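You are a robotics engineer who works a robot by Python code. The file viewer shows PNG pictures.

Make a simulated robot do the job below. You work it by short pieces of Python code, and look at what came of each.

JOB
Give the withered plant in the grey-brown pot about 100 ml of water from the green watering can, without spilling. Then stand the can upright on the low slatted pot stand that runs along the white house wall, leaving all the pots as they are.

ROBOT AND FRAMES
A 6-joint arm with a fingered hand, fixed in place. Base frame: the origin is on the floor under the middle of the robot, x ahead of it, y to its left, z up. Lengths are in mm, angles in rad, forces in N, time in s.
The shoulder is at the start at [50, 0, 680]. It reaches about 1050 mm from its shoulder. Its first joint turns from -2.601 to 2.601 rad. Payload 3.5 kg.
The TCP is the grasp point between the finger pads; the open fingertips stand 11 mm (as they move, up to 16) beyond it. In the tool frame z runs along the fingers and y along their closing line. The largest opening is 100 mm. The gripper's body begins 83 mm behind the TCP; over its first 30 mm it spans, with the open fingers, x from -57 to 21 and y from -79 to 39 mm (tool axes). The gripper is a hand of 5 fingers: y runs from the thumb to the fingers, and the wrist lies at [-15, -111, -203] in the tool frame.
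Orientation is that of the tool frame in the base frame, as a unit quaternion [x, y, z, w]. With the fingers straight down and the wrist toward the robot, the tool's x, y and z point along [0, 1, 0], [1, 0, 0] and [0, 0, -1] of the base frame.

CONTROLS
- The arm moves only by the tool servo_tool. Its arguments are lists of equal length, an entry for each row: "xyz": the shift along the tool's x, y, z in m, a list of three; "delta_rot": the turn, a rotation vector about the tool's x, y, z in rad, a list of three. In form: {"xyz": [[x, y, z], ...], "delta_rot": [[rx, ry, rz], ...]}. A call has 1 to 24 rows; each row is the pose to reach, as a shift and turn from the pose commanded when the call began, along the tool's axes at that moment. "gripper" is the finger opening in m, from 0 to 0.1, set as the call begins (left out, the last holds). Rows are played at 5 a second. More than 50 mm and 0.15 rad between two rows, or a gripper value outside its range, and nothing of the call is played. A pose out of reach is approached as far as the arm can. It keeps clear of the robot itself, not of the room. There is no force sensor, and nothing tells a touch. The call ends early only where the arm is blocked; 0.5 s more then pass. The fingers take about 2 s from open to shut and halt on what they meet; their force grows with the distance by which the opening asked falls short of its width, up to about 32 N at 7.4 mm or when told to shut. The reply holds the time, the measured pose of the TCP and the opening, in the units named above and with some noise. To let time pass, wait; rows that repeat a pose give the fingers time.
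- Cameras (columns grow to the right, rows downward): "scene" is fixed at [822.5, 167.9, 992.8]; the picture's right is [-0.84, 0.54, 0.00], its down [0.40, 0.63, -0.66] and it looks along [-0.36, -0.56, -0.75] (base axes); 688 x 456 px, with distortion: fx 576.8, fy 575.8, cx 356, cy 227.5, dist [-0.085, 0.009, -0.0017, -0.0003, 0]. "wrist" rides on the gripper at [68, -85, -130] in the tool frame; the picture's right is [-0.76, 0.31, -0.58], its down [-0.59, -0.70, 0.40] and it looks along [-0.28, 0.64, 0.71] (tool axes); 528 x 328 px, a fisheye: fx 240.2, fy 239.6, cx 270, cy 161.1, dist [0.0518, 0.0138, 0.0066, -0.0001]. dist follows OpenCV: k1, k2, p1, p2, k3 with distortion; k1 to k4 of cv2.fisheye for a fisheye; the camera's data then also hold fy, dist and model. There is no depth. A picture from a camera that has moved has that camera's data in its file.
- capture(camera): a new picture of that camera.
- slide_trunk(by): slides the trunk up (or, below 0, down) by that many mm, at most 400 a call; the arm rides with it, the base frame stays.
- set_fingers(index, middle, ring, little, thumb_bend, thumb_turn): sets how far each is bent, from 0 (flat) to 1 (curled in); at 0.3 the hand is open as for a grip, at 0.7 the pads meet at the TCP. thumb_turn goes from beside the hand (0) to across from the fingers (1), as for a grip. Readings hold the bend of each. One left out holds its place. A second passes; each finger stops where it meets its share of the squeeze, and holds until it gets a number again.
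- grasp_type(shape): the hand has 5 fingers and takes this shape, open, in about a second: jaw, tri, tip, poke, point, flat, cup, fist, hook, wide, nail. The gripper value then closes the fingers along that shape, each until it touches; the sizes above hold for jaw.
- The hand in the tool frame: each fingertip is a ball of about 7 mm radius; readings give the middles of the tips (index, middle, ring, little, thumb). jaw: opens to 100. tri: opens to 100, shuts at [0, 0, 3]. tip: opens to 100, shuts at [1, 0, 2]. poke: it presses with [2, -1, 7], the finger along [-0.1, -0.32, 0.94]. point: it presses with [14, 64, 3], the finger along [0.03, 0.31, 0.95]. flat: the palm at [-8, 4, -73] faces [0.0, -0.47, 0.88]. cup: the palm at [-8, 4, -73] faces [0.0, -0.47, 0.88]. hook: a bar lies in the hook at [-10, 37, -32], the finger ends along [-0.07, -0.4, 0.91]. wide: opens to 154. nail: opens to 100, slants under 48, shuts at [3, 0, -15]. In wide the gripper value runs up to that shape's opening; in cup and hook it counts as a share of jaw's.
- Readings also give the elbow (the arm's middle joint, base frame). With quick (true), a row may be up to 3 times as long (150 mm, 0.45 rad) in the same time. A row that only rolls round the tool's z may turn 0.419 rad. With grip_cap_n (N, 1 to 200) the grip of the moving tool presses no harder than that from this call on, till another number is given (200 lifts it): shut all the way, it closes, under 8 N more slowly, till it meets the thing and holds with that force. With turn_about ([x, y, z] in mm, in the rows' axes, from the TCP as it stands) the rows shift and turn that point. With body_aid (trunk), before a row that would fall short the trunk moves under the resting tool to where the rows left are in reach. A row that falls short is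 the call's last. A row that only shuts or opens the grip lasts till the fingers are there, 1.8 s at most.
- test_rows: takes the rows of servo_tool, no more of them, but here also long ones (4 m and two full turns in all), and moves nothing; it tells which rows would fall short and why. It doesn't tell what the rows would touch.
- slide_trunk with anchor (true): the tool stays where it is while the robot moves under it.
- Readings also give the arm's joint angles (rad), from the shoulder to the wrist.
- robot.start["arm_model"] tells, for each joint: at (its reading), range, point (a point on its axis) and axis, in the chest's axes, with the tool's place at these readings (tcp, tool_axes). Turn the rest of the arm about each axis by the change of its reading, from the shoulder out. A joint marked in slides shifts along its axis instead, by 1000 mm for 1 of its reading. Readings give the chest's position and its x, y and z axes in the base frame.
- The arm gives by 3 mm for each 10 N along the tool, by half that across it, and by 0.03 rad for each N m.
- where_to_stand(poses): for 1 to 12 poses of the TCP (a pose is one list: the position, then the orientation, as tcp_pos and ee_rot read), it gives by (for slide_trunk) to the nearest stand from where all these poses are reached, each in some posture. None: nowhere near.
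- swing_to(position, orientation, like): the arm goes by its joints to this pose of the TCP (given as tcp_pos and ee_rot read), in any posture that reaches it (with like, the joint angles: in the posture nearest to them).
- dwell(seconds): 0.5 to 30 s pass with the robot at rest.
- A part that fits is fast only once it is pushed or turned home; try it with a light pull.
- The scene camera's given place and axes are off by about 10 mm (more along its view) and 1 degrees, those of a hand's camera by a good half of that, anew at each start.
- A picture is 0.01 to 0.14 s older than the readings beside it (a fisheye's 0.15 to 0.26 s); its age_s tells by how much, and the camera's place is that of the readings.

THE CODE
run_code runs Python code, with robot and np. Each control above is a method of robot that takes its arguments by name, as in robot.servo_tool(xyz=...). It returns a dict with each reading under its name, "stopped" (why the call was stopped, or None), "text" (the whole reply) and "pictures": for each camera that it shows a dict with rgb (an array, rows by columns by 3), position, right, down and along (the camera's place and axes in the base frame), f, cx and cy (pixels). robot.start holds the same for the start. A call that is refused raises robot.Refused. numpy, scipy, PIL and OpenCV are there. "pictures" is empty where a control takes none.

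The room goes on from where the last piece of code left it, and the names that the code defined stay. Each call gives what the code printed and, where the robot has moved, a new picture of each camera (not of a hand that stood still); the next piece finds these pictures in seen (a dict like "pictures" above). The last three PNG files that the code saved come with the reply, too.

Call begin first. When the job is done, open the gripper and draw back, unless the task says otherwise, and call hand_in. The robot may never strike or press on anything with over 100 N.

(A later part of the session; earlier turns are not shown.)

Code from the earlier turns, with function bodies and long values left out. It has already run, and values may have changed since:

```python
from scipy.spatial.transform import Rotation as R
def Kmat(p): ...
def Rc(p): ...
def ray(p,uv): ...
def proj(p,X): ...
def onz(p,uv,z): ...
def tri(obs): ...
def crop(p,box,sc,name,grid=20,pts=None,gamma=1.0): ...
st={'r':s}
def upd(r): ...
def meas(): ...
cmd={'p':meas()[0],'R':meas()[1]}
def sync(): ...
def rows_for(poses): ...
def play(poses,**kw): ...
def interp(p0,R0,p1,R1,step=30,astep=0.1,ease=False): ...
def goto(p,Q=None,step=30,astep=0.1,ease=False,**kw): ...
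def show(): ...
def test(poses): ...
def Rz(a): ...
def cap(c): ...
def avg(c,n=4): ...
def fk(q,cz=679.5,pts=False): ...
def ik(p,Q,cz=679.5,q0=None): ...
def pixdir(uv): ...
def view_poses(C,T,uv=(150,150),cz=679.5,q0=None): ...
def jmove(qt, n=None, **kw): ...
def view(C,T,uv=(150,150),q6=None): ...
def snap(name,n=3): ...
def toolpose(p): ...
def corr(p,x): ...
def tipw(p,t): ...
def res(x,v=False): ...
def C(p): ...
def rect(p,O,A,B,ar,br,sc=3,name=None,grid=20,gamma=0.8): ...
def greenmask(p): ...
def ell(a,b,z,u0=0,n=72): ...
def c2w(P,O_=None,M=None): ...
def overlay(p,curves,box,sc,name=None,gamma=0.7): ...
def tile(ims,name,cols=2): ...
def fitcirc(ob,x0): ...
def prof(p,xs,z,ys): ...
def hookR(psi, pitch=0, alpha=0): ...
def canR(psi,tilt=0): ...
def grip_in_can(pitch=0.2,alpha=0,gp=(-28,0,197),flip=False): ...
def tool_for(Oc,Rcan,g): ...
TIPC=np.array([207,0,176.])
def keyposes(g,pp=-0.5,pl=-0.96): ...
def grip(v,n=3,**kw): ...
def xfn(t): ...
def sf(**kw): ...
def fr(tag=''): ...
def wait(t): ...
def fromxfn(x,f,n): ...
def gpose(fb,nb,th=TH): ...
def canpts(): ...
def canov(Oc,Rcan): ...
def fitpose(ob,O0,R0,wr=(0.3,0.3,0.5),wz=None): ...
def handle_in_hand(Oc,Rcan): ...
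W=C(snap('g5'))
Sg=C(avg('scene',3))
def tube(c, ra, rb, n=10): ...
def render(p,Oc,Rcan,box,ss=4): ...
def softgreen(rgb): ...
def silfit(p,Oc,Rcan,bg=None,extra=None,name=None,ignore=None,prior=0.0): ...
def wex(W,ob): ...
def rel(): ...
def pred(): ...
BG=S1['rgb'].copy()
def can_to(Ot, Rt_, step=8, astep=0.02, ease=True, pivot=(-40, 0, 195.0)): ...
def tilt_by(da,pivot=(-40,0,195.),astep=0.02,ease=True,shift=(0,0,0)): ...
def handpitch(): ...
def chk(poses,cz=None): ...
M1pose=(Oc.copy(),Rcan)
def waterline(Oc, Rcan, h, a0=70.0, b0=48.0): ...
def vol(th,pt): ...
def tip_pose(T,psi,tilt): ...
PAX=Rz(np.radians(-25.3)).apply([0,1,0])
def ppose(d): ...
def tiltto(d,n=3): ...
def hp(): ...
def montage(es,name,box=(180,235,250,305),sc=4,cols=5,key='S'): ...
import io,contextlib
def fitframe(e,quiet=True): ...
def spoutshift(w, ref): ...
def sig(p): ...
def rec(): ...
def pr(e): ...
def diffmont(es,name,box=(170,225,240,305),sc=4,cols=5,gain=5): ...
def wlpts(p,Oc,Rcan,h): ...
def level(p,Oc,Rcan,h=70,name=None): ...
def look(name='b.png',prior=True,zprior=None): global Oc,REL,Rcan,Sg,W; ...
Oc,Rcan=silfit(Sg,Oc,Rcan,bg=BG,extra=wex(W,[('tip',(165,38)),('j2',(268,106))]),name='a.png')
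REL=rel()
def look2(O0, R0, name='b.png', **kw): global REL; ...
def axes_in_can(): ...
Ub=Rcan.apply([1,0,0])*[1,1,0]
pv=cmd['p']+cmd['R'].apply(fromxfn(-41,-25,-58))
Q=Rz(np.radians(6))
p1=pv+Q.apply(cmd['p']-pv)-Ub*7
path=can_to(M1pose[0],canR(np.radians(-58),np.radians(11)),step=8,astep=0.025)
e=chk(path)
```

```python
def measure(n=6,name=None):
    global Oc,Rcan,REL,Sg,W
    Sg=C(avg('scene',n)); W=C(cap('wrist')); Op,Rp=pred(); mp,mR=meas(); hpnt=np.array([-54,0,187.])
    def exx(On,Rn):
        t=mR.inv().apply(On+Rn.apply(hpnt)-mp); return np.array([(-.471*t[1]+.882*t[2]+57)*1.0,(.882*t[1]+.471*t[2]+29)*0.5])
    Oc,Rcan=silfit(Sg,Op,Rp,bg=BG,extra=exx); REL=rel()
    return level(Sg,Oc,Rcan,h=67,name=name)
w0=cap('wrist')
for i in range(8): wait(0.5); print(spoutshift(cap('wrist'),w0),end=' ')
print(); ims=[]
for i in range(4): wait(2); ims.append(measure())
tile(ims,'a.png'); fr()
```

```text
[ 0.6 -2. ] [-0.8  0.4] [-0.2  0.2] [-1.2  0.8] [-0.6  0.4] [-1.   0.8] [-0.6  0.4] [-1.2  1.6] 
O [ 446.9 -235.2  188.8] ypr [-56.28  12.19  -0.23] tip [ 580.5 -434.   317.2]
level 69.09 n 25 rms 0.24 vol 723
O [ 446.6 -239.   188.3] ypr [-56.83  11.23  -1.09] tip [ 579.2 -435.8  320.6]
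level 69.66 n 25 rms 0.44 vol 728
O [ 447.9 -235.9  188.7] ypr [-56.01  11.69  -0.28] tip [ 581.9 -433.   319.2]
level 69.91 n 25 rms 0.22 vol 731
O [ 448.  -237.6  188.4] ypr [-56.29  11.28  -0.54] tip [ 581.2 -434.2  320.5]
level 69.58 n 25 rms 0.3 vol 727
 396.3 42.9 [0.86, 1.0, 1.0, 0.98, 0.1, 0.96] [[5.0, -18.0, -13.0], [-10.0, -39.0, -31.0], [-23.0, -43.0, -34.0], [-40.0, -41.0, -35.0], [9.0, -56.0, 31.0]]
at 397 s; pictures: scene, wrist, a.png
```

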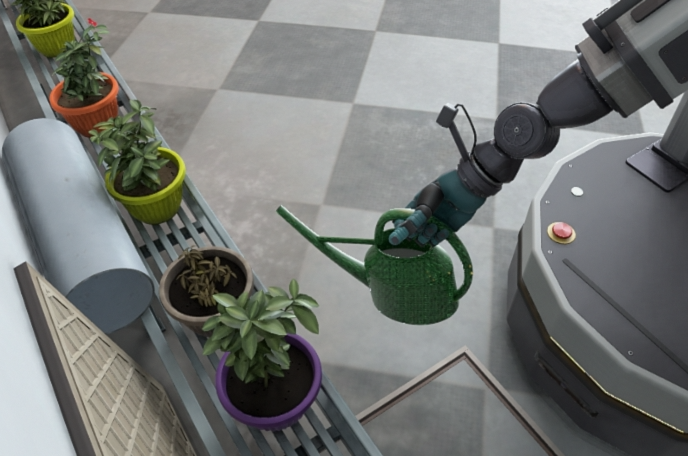

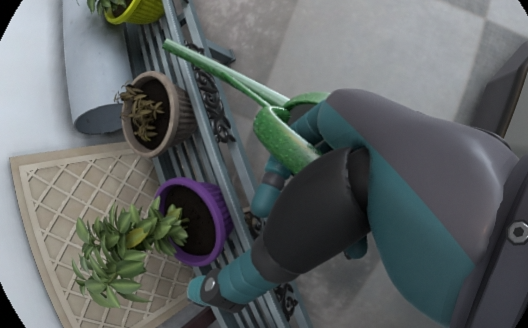

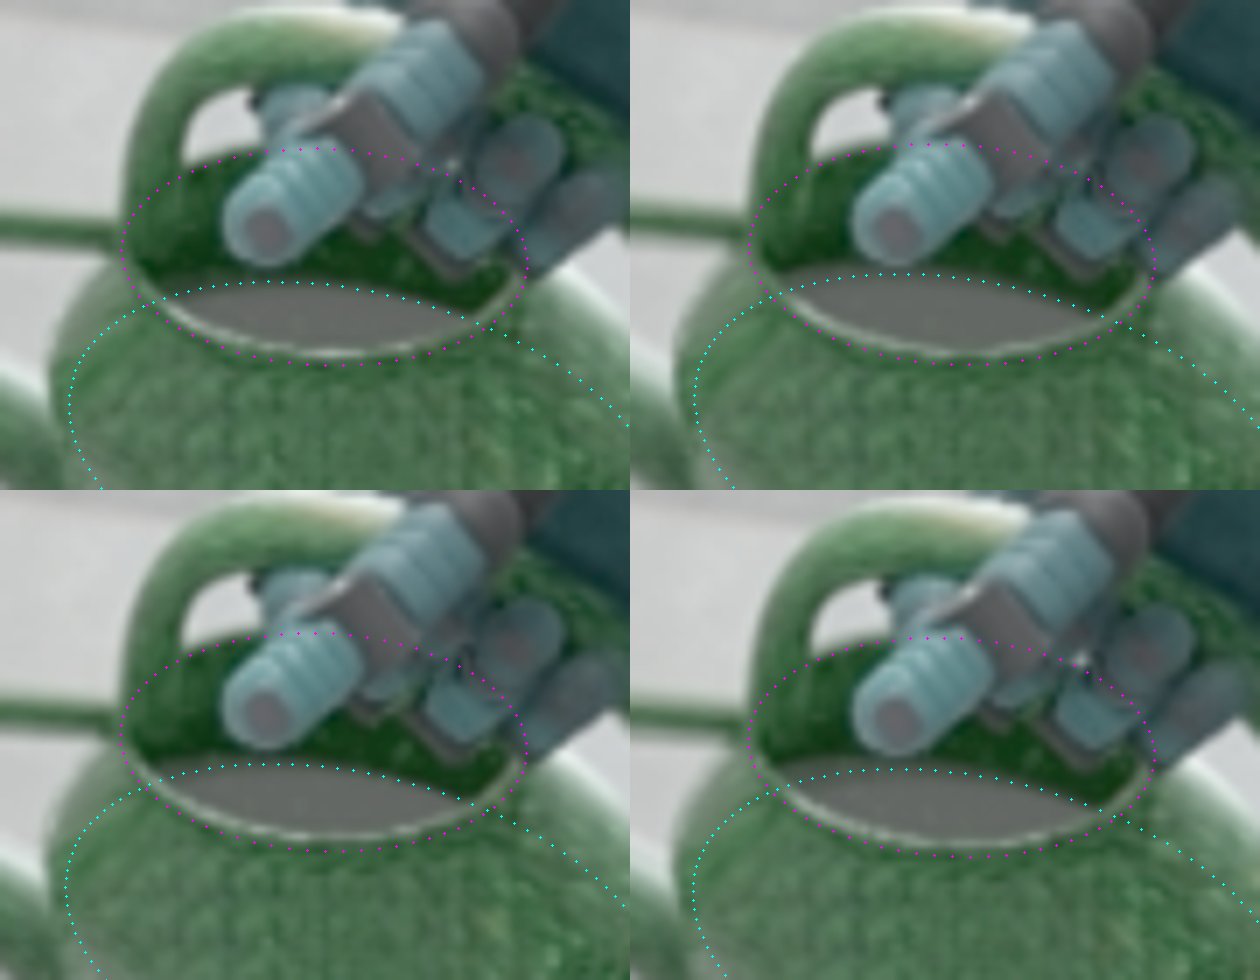

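```python
def jig(n=10):
    ps=[]; ls=[]
    for i in range(n):
        wait(0.5); w=cap('wrist'); ps.append(spoutshift(w,w0)); ls.append(st['r']['bend'][:4])
    print('jiggle std',np.std(ps,axis=0),'mean',np.mean(ps,axis=0),'bend std',np.std(ls,axis=0),np.mean(ls,axis=0))
jig()
sf(little=0.96,index=0.85); wait(3); fr(); jig()
```

```text
jiggle std [0.712 1.57 ] mean [-2.42  2.6 ] bend std [0.    0.    0.    0.018] [0.86  1.    1.    0.985]
 406.6 37.9 [0.86, 1.0, 1.0, 0.99, 0.17, 0.98] [[6.0, -23.0, -10.0], [-5.0, -41.0, -29.0], [-23.0, -43.0, -35.0], [-39.0, -43.0, -34.0], [9.0, -56.0, 31.0]]
jiggle std [6.842 1.222] mean [-1.26  2.36] bend std [0.017 0.009 0.    0.008] [0.85  0.991 1.    0.97 ]
at 412 s; pictures: scene, wrist
```

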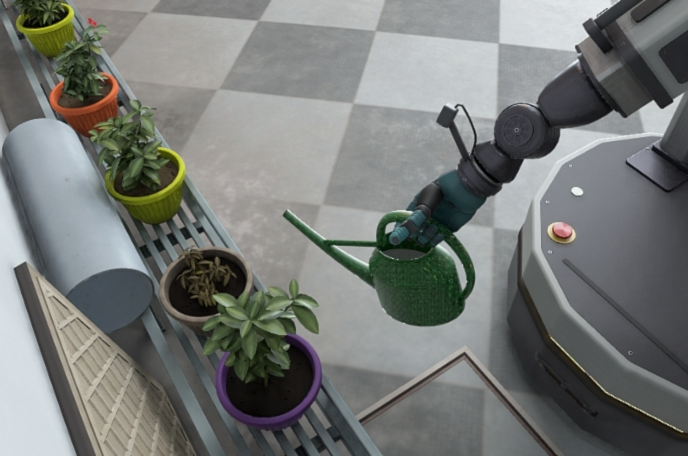

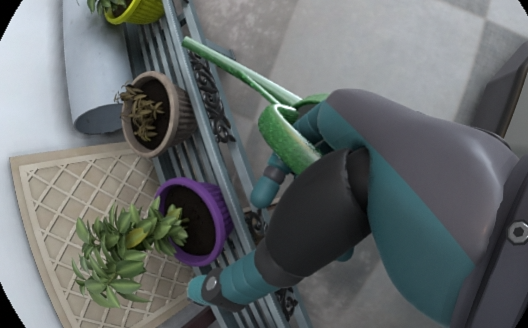

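```python
sf(index=1,middle=1,ring=1,little=1); fr()
for i in range(6):
    wait(0.5); print(spoutshift(cap('wrist'),w0),st['r']['bend'][:4])
jig(); fr()
```

```text
415.9 37.6 [0.89, 1.0, 1.0, 1.0, 0.1, 0.96] [[4.0, -27.0, -12.0], [-10.0, -37.0, -31.0], [-24.0, -43.0, -34.0], [-38.0, -48.0, -38.0], [9.0, -56.0, 31.0]]
[-8.   3.4] [0.89, 1.0, 1.0, 1.0]
[-7.4  4.2] [0.89, 1.0, 1.0, 1.0]
[-8.8  4. ] [0.89, 0.99, 1.0, 1.0]
[-7.  5.] [0.89, 1.0, 1.0, 1.0]
[-9.   3.8] [0.89, 0.99, 1.0, 0.99]
[-6.6  5. ] [0.89, 1.0, 1.0, 1.0]
jiggle std [1.084 1.161] mean [-8.    4.22] bend std [0.    0.004 0.    0.01 ] [0.89  0.998 1.    0.991]
 424.9 37.3 [0.89, 1.0, 1.0, 1.0, 0.19, 0.98] [[4.0, -27.0, -12.0], [-11.0, -39.0, -30.0], [-24.0, -43.0, -34.0], [-40.0, -44.0, -41.0], [9.0, -56.0, 31.0]]
at 425 s; pictures: scene, wrist
```

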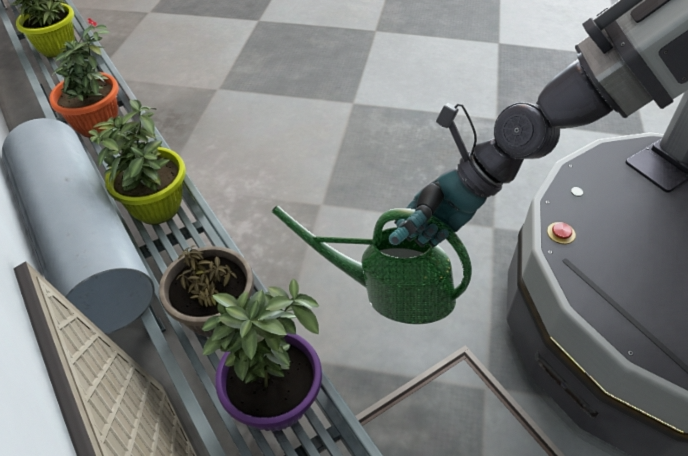

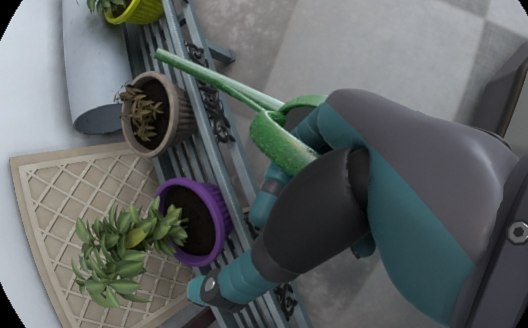

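```python
look2(*pred()); print(handle_in_hand(Oc,Rcan)[3:11].tolist(),axes_in_can())
tilt_by(np.radians(6),pivot=(-45,0,190),astep=0.012); wait(3); w0=cap('wrist'); jig(); fr()
look(); print(handle_in_hand(Oc,Rcan)[3:11].tolist(),axes_in_can())
crop(W,(100,0,400,270),3.5,'c.png',gamma=0.7)
```

```text
pred [ 448.  -237.1  188.1] [-56.51  11.33  -0.42]
O [ 447.2 -242.   188.3] ypr [-54.11  10.14  -1.4 ] tip [ 588.4 -429.6  325.1]
[[29.0, 9.0, -43.0], [21.0, -5.0, -46.0], [13.0, -13.0, -48.0], [-2.0, -22.0, -52.0], [-23.0, -27.0, -57.0], [-47.0, -26.0, -63.0], [-73.0, -15.0, -68.0], [-98.0, 3.0, -73.0]] [[-15.7, -5.8, 186.2], [-58.2, 2.6, 164.8]]
t 429.9 tcp [ 504.3 -231.7  368.4] err [ 0.439 -2.365  0.031] rot err [-0.01   0.     0.002] open 37.6 q [0.578, 0.796, 0.0, 0.021, 0.634, -0.255, 1.499] chest z 886.6
jiggle std [0.671 0.607] mean [-1.88 -1.54] bend std [0.007 0.005 0.    0.007] [0.911 0.995 1.    0.986]
 438.4 37.7 [0.92, 1.0, 1.0, 0.99, 0.11, 0.96] [[3.0, -32.0, -15.0], [-10.0, -39.0, -31.0], [-23.0, -43.0, -34.0], [-40.0, -42.0, -37.0], [9.0, -56.0, 31.0]]
pred [ 435.2 -228.   188.5] [-54.14  15.74  -1.5 ]
O [ 443.9 -230.6  186.8] ypr [-54.03  12.87   0.39] tip [ 584.5 -426.3  312.3]
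[[28.0, 7.0, -44.0], [20.0, -6.0, -47.0], [11.0, -14.0, -50.0], [-5.0, -23.0, -54.0], [-26.0, -27.0, -59.0], [-50.0, -24.0, -63.0], [-76.0, -12.0, -68.0], [-100.0, 7.0, -71.0]] [[-13.7, -5.3, 186.9], [-57.3, 2.5, 167.3]]
at 438 s; pictures: scene, wrist, b.png, c.png
```

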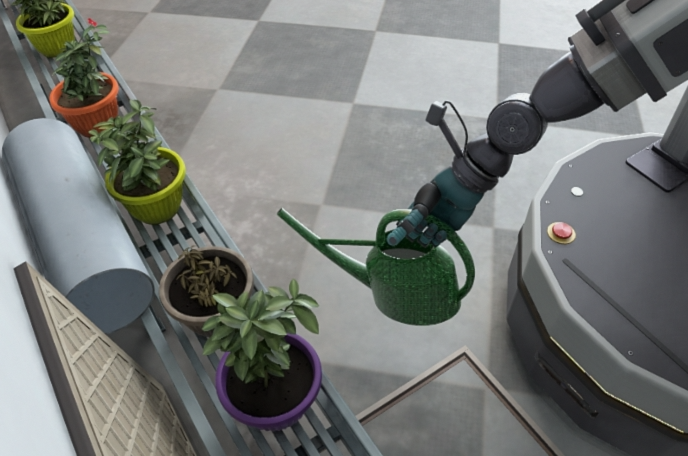

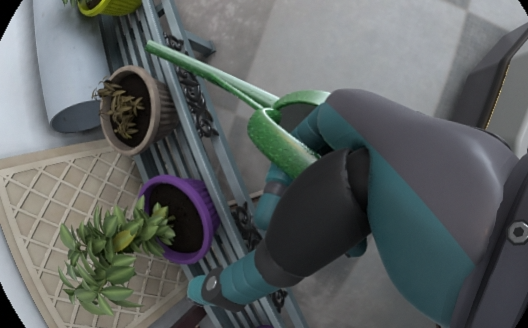

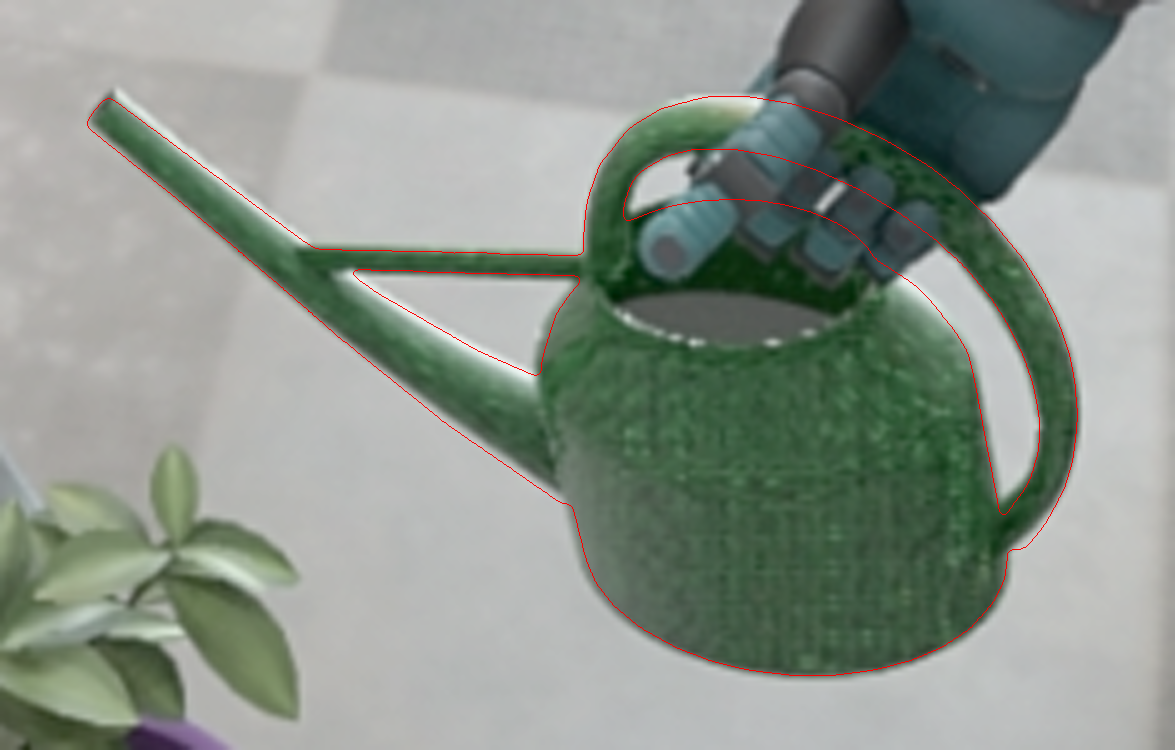

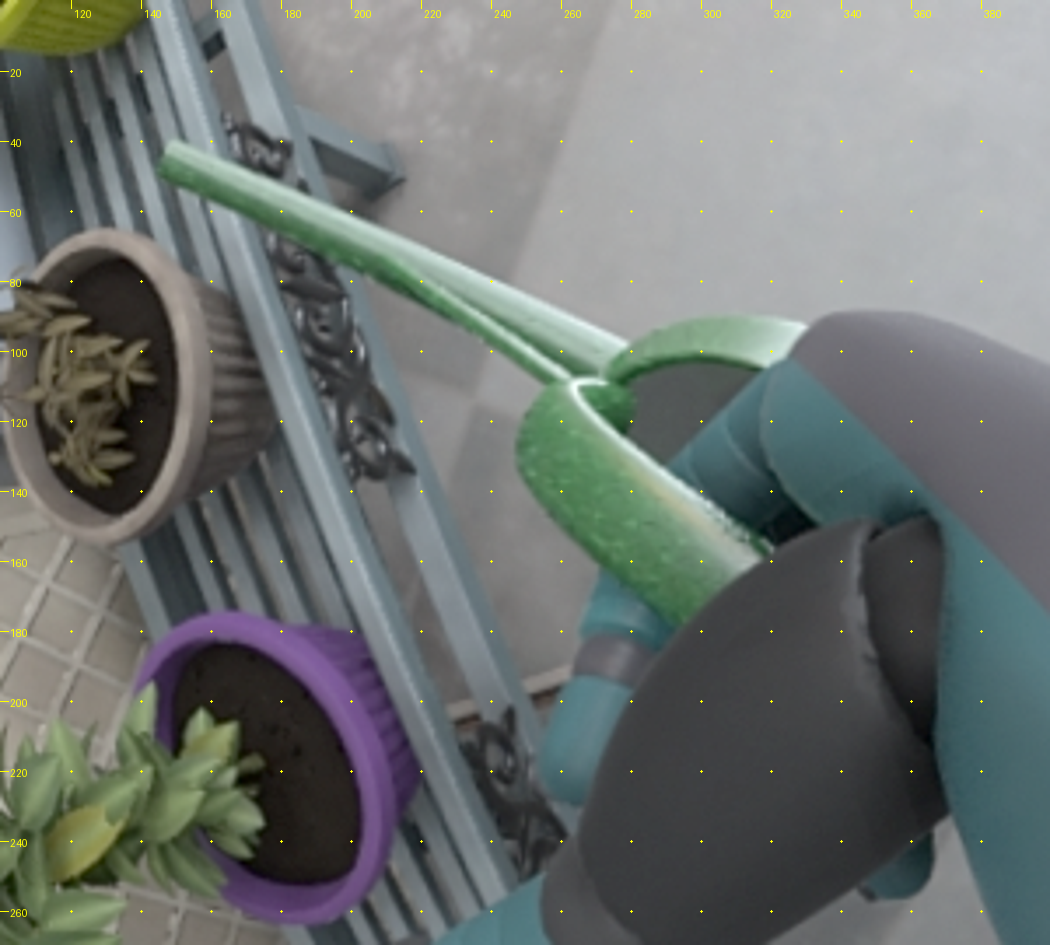

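```python
tilt_by(np.radians(6),pivot=(-45,0,190),astep=0.012); wait(3); w0=cap('wrist'); jig(); fr()
look(); print(handle_in_hand(Oc,Rcan)[3:11].tolist(),axes_in_can())
crop(W,(100,0,400,270),3.5,'c.png',gamma=0.7)
```

```text
t 441.8 tcp [ 503.4 -230.6  363.2] err [ 0.496 -2.583 -1.507] rot err [-0.012 -0.005  0.   ] open 38.3 q [0.593, 0.826, 0.0, 0.026, 0.534, -0.379, 1.62] chest z 886.6
jiggle std [0.392 0.189] mean [1.12 0.38] bend std [0. 0. 0. 0.] [0.94 1.   1.   1.  ]
 449.9 38.9 [0.94, 1.0, 1.0, 1.0, 0.09, 0.96] [[4.0, -34.0, -18.0], [-10.0, -37.0, -31.0], [-23.0, -43.0, -34.0], [-40.0, -43.0, -40.0], [9.0, -56.0, 31.0]]
pred [ 433.  -215.2  186. ] [-54.03  18.49   0.45]
O [ 435.  -215.7  187.8] ypr [-54.1   18.2    0.89] tip [ 580.4 -421.1  290.3]
[[30.0, 5.0, -44.0], [21.0, -8.0, -47.0], [12.0, -16.0, -50.0], [-4.0, -24.0, -54.0], [-25.0, -28.0, -59.0], [-49.0, -25.0, -63.0], [-75.0, -13.0, -68.0], [-99.0, 6.0, -71.0]] [[-13.7, -5.2, 184.8], [-57.4, 2.4, 165.4]]
at 450 s; pictures: scene, wrist, b.png, c.png
```

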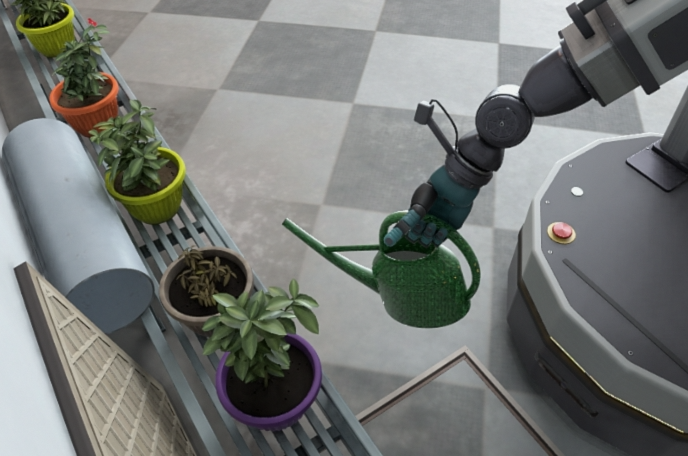

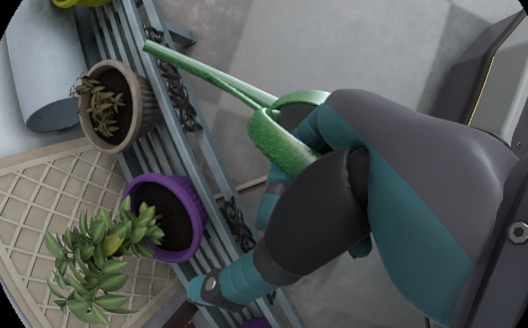

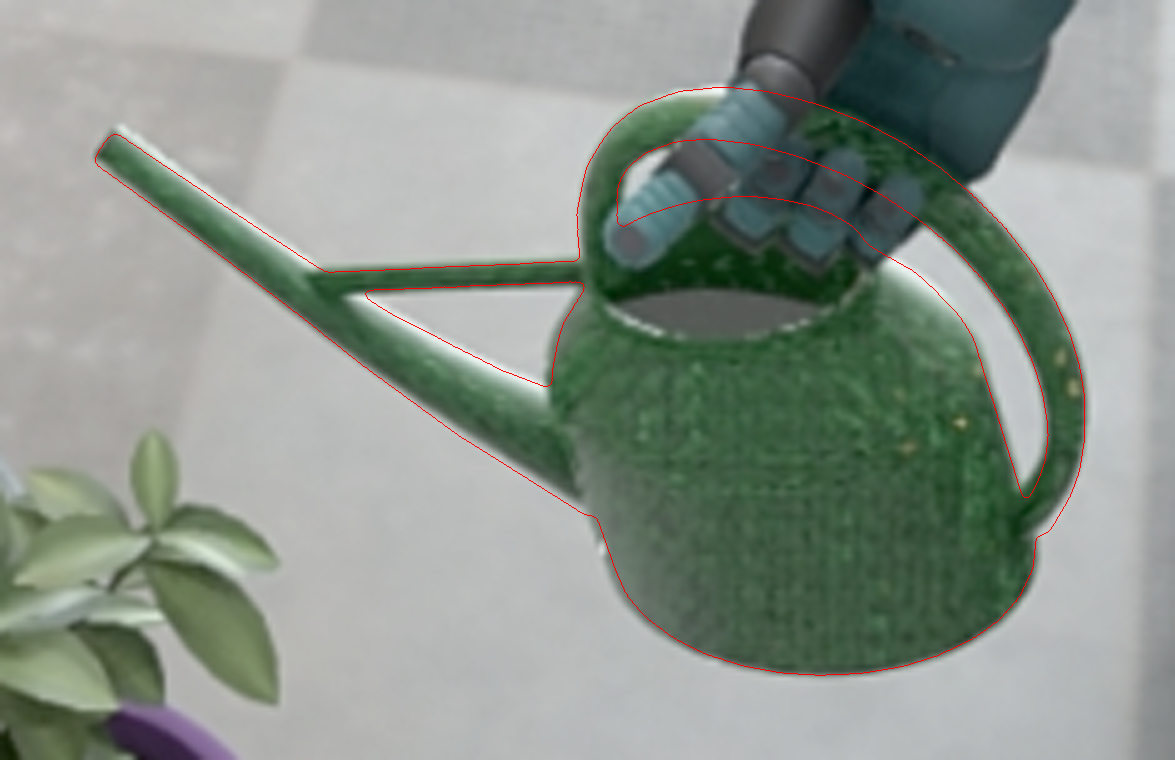

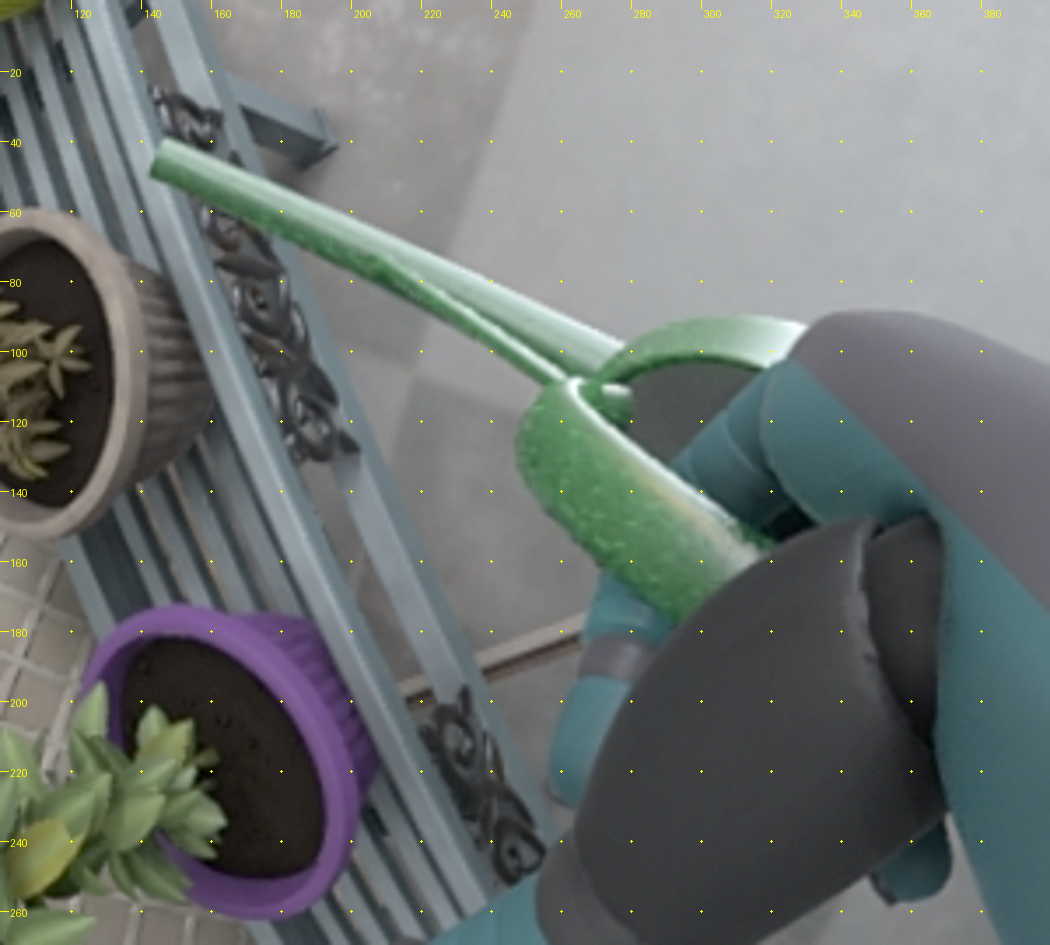

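```python
ims=[]
for i in range(3): wait(1); ims.append(measure())
M4=Sg; M4pose=(Oc.copy(),Rcan); MEASPOSE4=(cmd['p'].copy(),cmd['R'])
path=can_to(*tip_pose([625,-420,345],-42,17),step=8,astep=0.025); print(chk(path)); play(path)
path=can_to(*tip_pose([708,-407,325],-25,18.5),step=6,astep=0.02,pivot=TIPC); print(chk(path)); play(path); show(); wait(2); look(); fr()
crop(W,(80,0,240,110),6,'c.png',gamma=0.7,grid=10)
```

```text
O [ 435.2 -214.2  188.9] ypr [-54.03  18.55   0.94] tip [ 581.  -420.   289.8]
level 70.09 n 32 rms 0.1 vol 737
O [ 434.7 -215.1  188.3] ypr [-53.93  18.29   0.73] tip [ 581.2 -419.9  290.5]
level 70.57 n 34 rms 0.3 vol 742
O [ 435.4 -214.3  188.9] ypr [-53.98  18.44   0.98] tip [ 581.2 -419.9  290.3]
level 70.29 n 32 rms 0.18 vol 739
    ([0.59, 0.83, 0.0, 0.03, 0.54, -0.39, 1.62], np.float64(0.0))
    ([0.6, 0.84, 0.0, 0.02, 0.55, -0.41, 1.59], np.float64(0.0))
    ([0.62, 0.86, 0.0, 0.02, 0.56, -0.44, 1.54], np.float64(0.0))
    ([0.63, 0.88, 0.0, 0.02, 0.57, -0.48, 1.48], np.float64(0.0))
    ([0.65, 0.9, 0.0, 0.02, 0.58, -0.52, 1.42], np.float64(0.0))
    ([0.67, 0.92, 0.0, 0.02, 0.59, -0.55, 1.37], np.float64(0.0))
    ([0.68, 0.94, 0.0, 0.02, 0.59, -0.58, 1.34], np.float64(0.0))
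    ([0.68, 0.94, 0.0, 0.02, 0.59, -0.59, 1.33], np.float64(0.0))
    ([0.68, 0.94, 0.0, 0.02, 0.59, -0.59, 1.33], np.float64(0.0))
0.0
    ([0.68, 0.94, 0.0, 0.02, 0.59, -0.59, 1.33], np.float64(0.0))
    ([0.69, 0.95, 0.0, 0.02, 0.6, -0.61, 1.29], np.float64(0.0))
    ([0.7, 0.96, 0.0, 0.04, 0.61, -0.66, 1.22], np.float64(0.0))
    ([0.72, 0.98, 0.0, 0.06, 0.62, -0.71, 1.15], np.float64(0.0))
    ([0.73, 0.99, 0.0, 0.08, 0.62, -0.77, 1.09], np.float64(0.0))
    ([0.73, 1.01, 0.0, 0.09, 0.62, -0.8, 1.05], np.float64(0.0))
    ([0.73, 1.01, 0.0, 0.1, 0.62, -0.81, 1.04], np.float64(0.0))
0.0
t 461.2 tcp [ 548.2 -278.2  397.4] err [ 0.047 -0.584 -0.769] rot err [-0.001  0.002 -0.005] open 40.8 q [0.733, 1.005, 0.0, 0.096, 0.616, -0.806, 1.042] chest z 886.6
pred [ 479.1 -298.9  223.8] [-25.48  18.56  -0.  ]
O [ 480.  -298.5  223. ] ypr [-24.8   17.77   0.73] tip [ 706.7 -405.7  327.4]
 463.2 40.8 [0.96, 1.0, 1.0, 1.0, 0.15, 0.97] [[3.0, -37.0, -22.0], [-10.0, -37.0, -31.0], [-23.0, -43.0, -34.0], [-41.0, -46.0, -43.0], [9.0, -56.0, 31.0]]
at 463 s; pictures: scene, wrist, b.png, c.png
```

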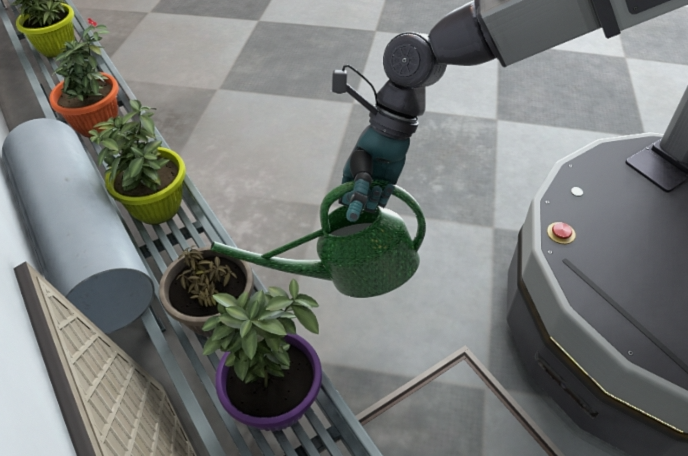

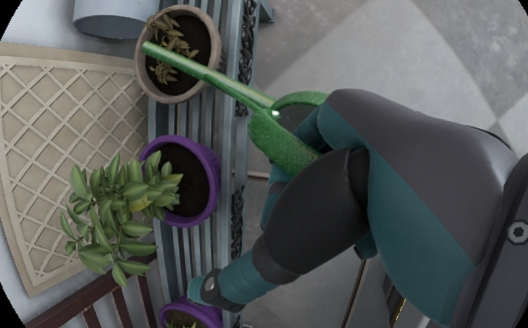

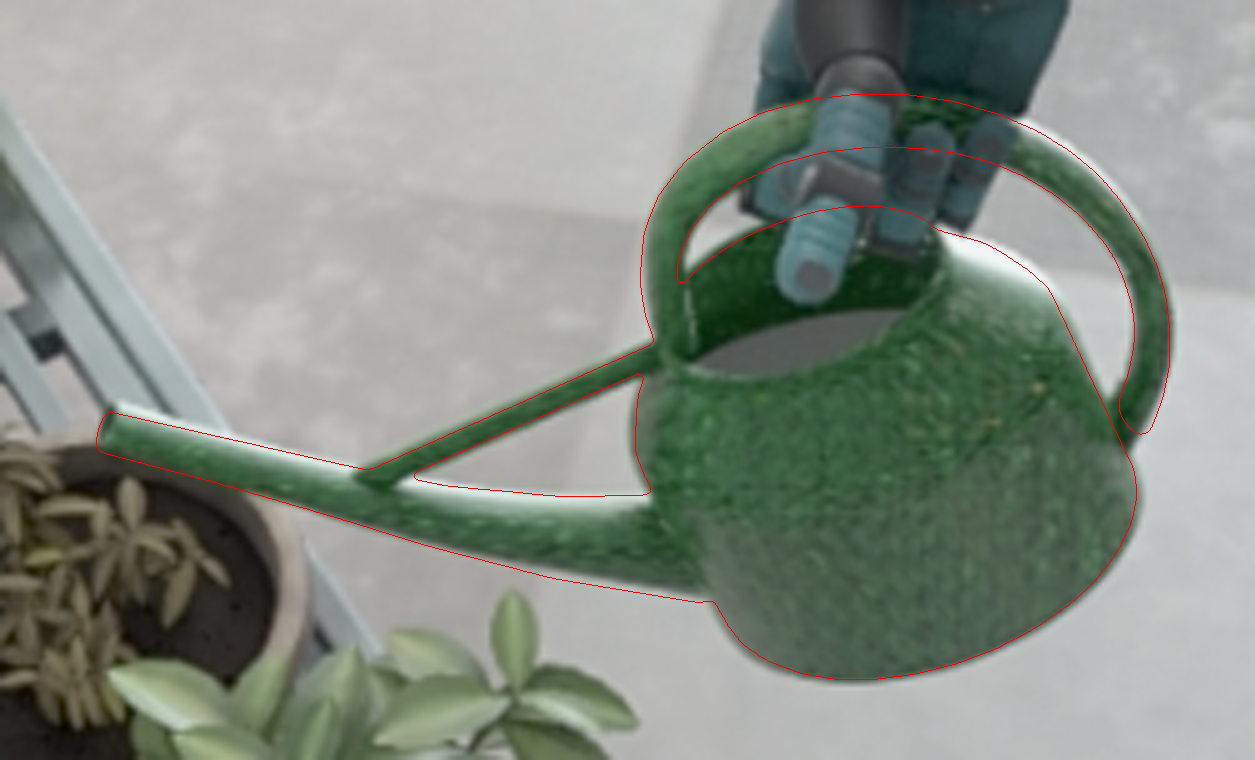

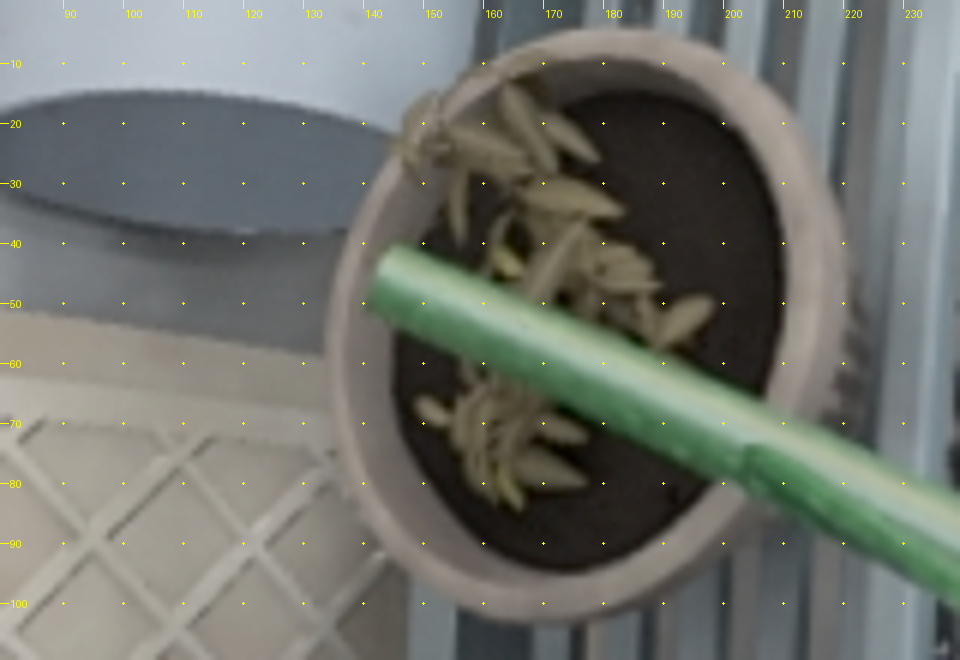

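```python
print(tri([(W,(143,46)),(Sg,(212,245))]))
path=can_to(*tip_pose([703,-403,310],-25,23.5),step=3,astep=0.01,pivot=TIPC); play(path); show(); wait(3); look(); fr()
w0=cap('wrist'); jig(6)
crop(W,(80,0,240,110),6,'c.png',gamma=0.7,grid=10)
```

```text
(array([ 704.282, -404.674,  330.632]), [[-0.1, -0.2], [0.1, 0.1]])
t 467.3 tcp [ 552.2 -278.4  399.5] err [ 0.216 -0.869 -0.038] rot err [-0.002 -0.005 -0.002] open 42.9 q [0.716, 1.042, 0.0, 0.108, 0.511, -0.895, 1.162] chest z 886.6
pred [ 469.  -293.9  231.3] [-24.74  23.08   0.15]
O [ 473.4 -294.7  231.4] ypr [-24.85  21.96   0.47] tip [ 706.8 -404.4  317.2]
 470.3 43.1 [0.99, 1.0, 1.0, 1.0, 0.09, 0.96] [[3.0, -41.0, -25.0], [-10.0, -37.0, -31.0], [-23.0, -43.0, -34.0], [-41.0, -48.0, -44.0], [9.0, -56.0, 31.0]]
jiggle std [0.221 0.213] mean [ 0.067 -0.167] bend std [0. 0. 0. 0.] [0.99 1.   1.   1.  ]
at 473 s; pictures: scene, wrist, b.png, c.png
```

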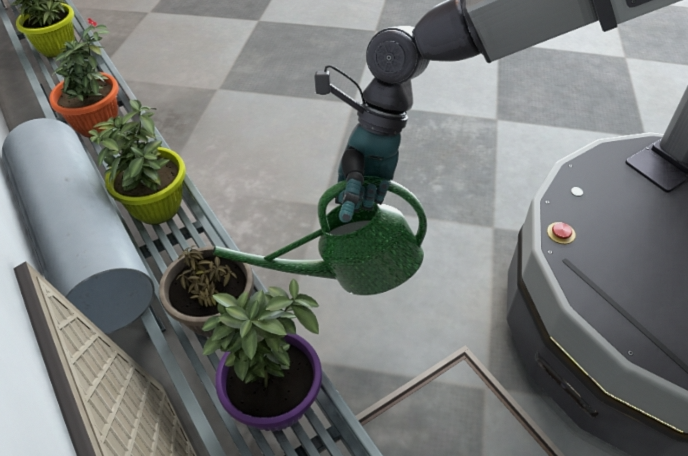

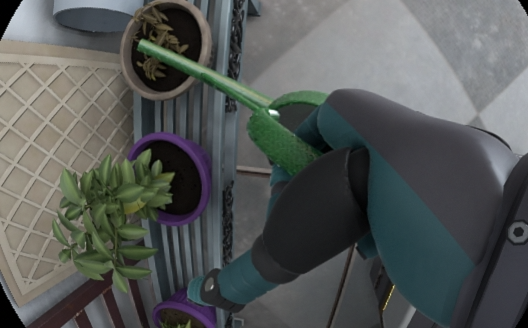

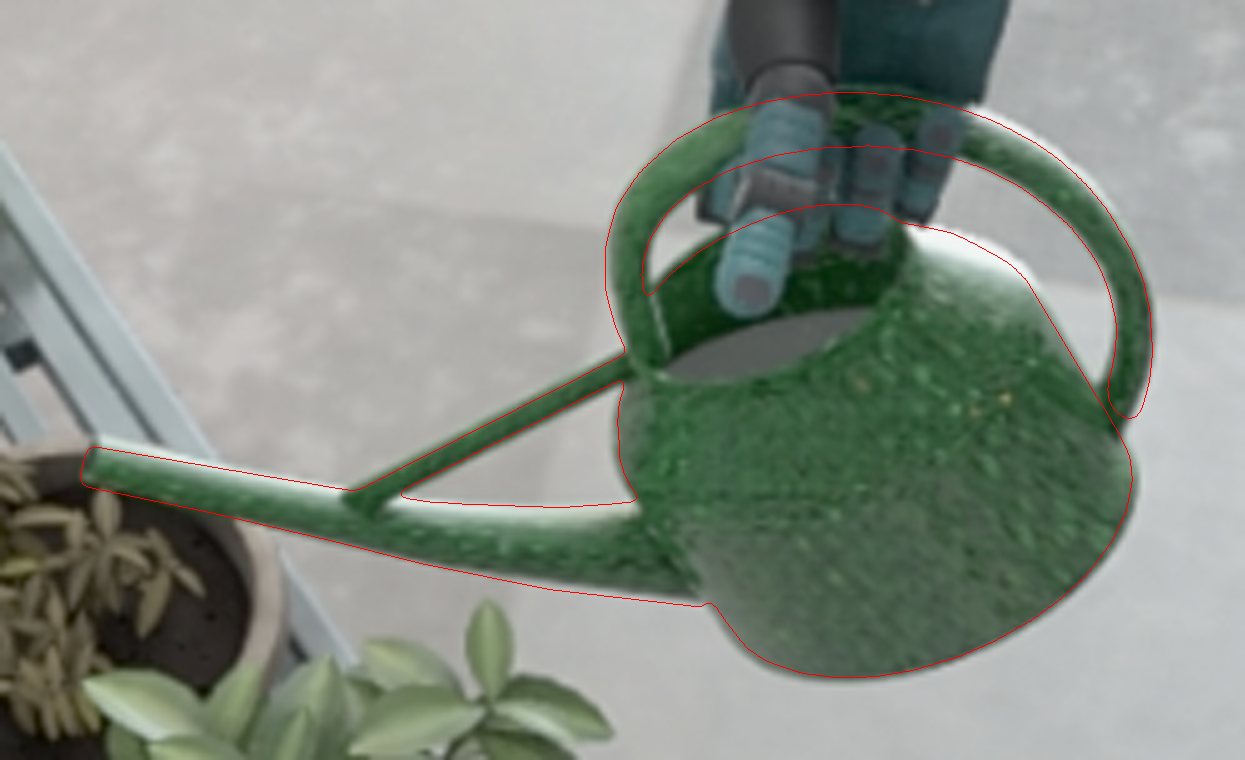

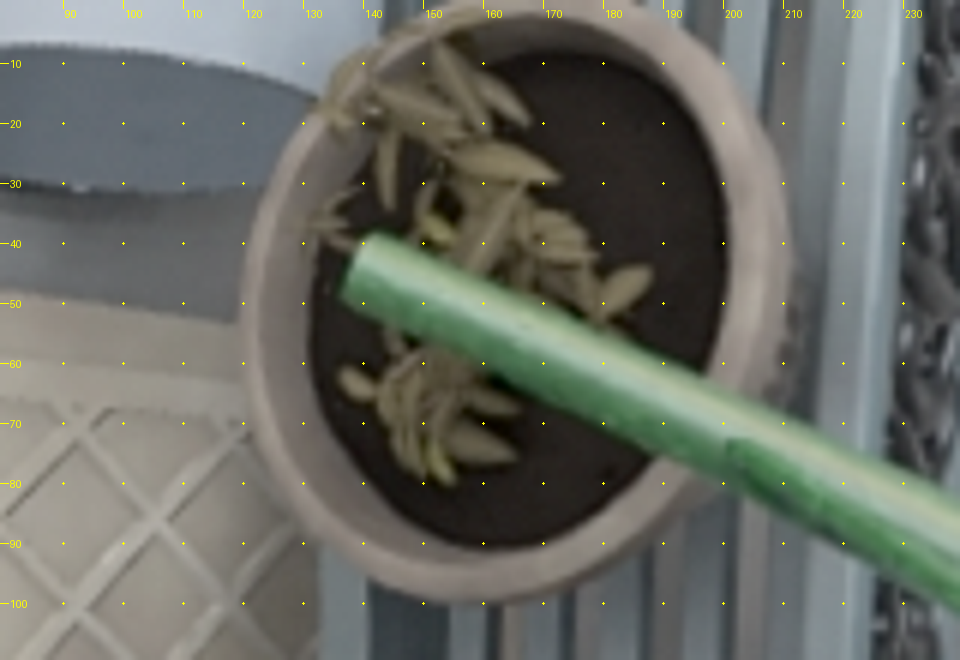

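```python
for i in range(2): wait(0.5); measure()
PRE2=Sg; PRE2pose=(Oc.copy(),Rcan); PRE=Sg; PREw=W
TT=np.array([704,-403,310.]); log=[]
def quickfit():
    global Oc,Rcan,REL
    p=cap('scene'); w=cap('wrist'); Op,Rp=pred(); mp,mR=meas(); hpnt=np.array([-54,0,187.])
    def exx(On,Rn):
        t=mR.inv().apply(On+Rn.apply(hpnt)-mp); return np.array([(-.471*t[1]+.882*t[2]+58)*1.5,(.882*t[1]+.471*t[2]+28)*1.0])
    with contextlib.redirect_stdout(io.StringIO()): Oc,Rcan=silfit(C(p),Op,Rp,bg=BG,extra=exx)
    REL=rel(); a=p['rgb'][255:295,188:213].astype(float); b=PRE['rgb'][255:295,188:213].astype(float); a*=np.median(b)/np.median(a)
    e=dict(t=st['r']['time_s'],S=p,W=w,pose=(Oc.copy(),Rcan),ypr=Rcan.as_euler('ZYX',degrees=True),hp=(mR*RELH).as_euler('ZYX',degrees=True)[1],sig=int(((a-b).mean(2)>14).sum()),tip=Oc+Rcan.apply(TIPC))
    log.append(e); print(e['t'],'hand',round(e['hp'],2),'can',e['ypr'].round(2),e['tip'].round(0),'sig',e['sig'],st['r']['bend'][:4]); return e
RELH=REL[1]
def step(dd,fix=0.6,n=4):
    T=Oc+Rcan.apply(TIPC); Q=R.from_rotvec(PAX*np.radians(dd)); sh=np.clip((TT-T)*fix,-5,5); sh[np.abs(TT-T)<2.5]=0
    p0,R0=cmd['p'].copy(),cmd['R']; p1=T+Q.apply(p0-T)+sh; ts=(1-np.cos(np.pi*np.arange(1,n+1)/n))/2
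    play([(p0+(p1-p0)*t,R.from_rotvec(PAX*np.radians(dd)*t)*R0) for t in ts])
tot=0
try:
    e=quickfit()
    for i in range(14):
        pch=e['ypr'][1]
        if pch>26.3 or np.linalg.norm((e['tip']-TT)[:2])>18: break
        dd=0.9 if pch<24.2 else 0.45; step(dd); tot+=dd; wait(0.6); e=quickfit()
    for i in range(3): wait(0.5); quickfit()
finally:
    step(-3.5,fix=0,n=6); wait(1)
quickfit()
diffmont(log[-16:],'a.png',cols=6,sc=3.3); montage(log[-16:],'b.png',box=(115,10,190,80),sc=3,key='W',cols=6)
```

```text
O [ 474.2 -293.7  234. ] ypr [-25.06  22.03   0.11] tip [ 707.7 -403.3  319.5]
level 69.68 n 24 rms 0.23 vol 735
O [ 473.9 -294.1  234.5] ypr [-25.24  22.2   -0.18] tip [ 707.7 -403.6  319.2]
level 69.72 n 24 rms 0.16 vol 736
474.4 hand 22.2 can [-25.14  22.15   0.06] [ 707. -405.  318.] sig 0 [0.99, 1.0, 1.0, 1.0]
476.1 hand 23.19 can [-25.41  22.97  -0.49] [ 705. -405.  312.] sig 0 [0.99, 1.0, 1.0, 1.0]
477.9 hand 24.23 can [-25.52  24.    -0.07] [ 704. -405.  312.] sig 0 [0.99, 1.0, 1.0, 1.0]
479.7 hand 25.34 can [-26.11  23.02   0.06] [ 705. -409.  321.] sig 0 [1.0, 1.0, 1.0, 1.0]
481.5 hand 26.37 can [-26.06  23.6   -0.06] [ 706. -406.  318.] sig 0 [1.0, 1.0, 1.0, 1.0]
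483.2 hand 27.27 can [-26.88  24.85  -0.36] [ 704. -407.  311.] sig 0 [1.0, 1.0, 1.0, 1.0]
484.8 hand 27.86 can [-26.89  25.08  -0.45] [ 704. -404.  313.] sig 0 [1.0, 1.0, 1.0, 1.0]
486.3 hand 28.26 can [-26.93  25.1   -0.39] [ 705. -405.  313.] sig 0 [1.0, 1.0, 1.0, 1.0]
487.9 hand 28.76 can [-27.36  25.75  -0.71] [ 704. -407.  310.] sig 0 [1.0, 1.0, 1.0, 1.0]
489.6 hand 29.25 can [-27.26  25.98  -0.31] [ 704. -405.  311.] sig 0 [1.0, 1.0, 1.0, 1.0]
491.1 hand 29.59 can [-27.6   26.27  -0.93] [ 704. -405.  312.] sig 0 [1.0, 1.0, 1.0, 1.0]
492.6 hand 30.08 can [-27.97  26.73  -1.23] [ 703. -407.  312.] sig 0 [1.0, 1.0, 1.0, 1.0]
493.1 hand 30.08 can [-27.77  26.48  -1.1 ] [ 704. -406.  314.] sig 0 [1.0, 1.0, 1.0, 1.0]
493.6 hand 30.08 can [-27.63  26.83  -0.31] [ 704. -406.  312.] sig 0 [1.0, 1.0, 1.0, 1.0]
494.1 hand 30.08 can [-27.38  26.55  -0.21] [ 704. -405.  313.] sig 0 [1.0, 1.0, 1.0, 1.0]
496.9 hand 26.62 can [-27.77  23.41  -0.92] [ 704. -407.  311.] sig 0 [1.0, 1.0, 1.0, 1.0]
at 497 s; pictures: scene, wrist, a.png, b.png
```

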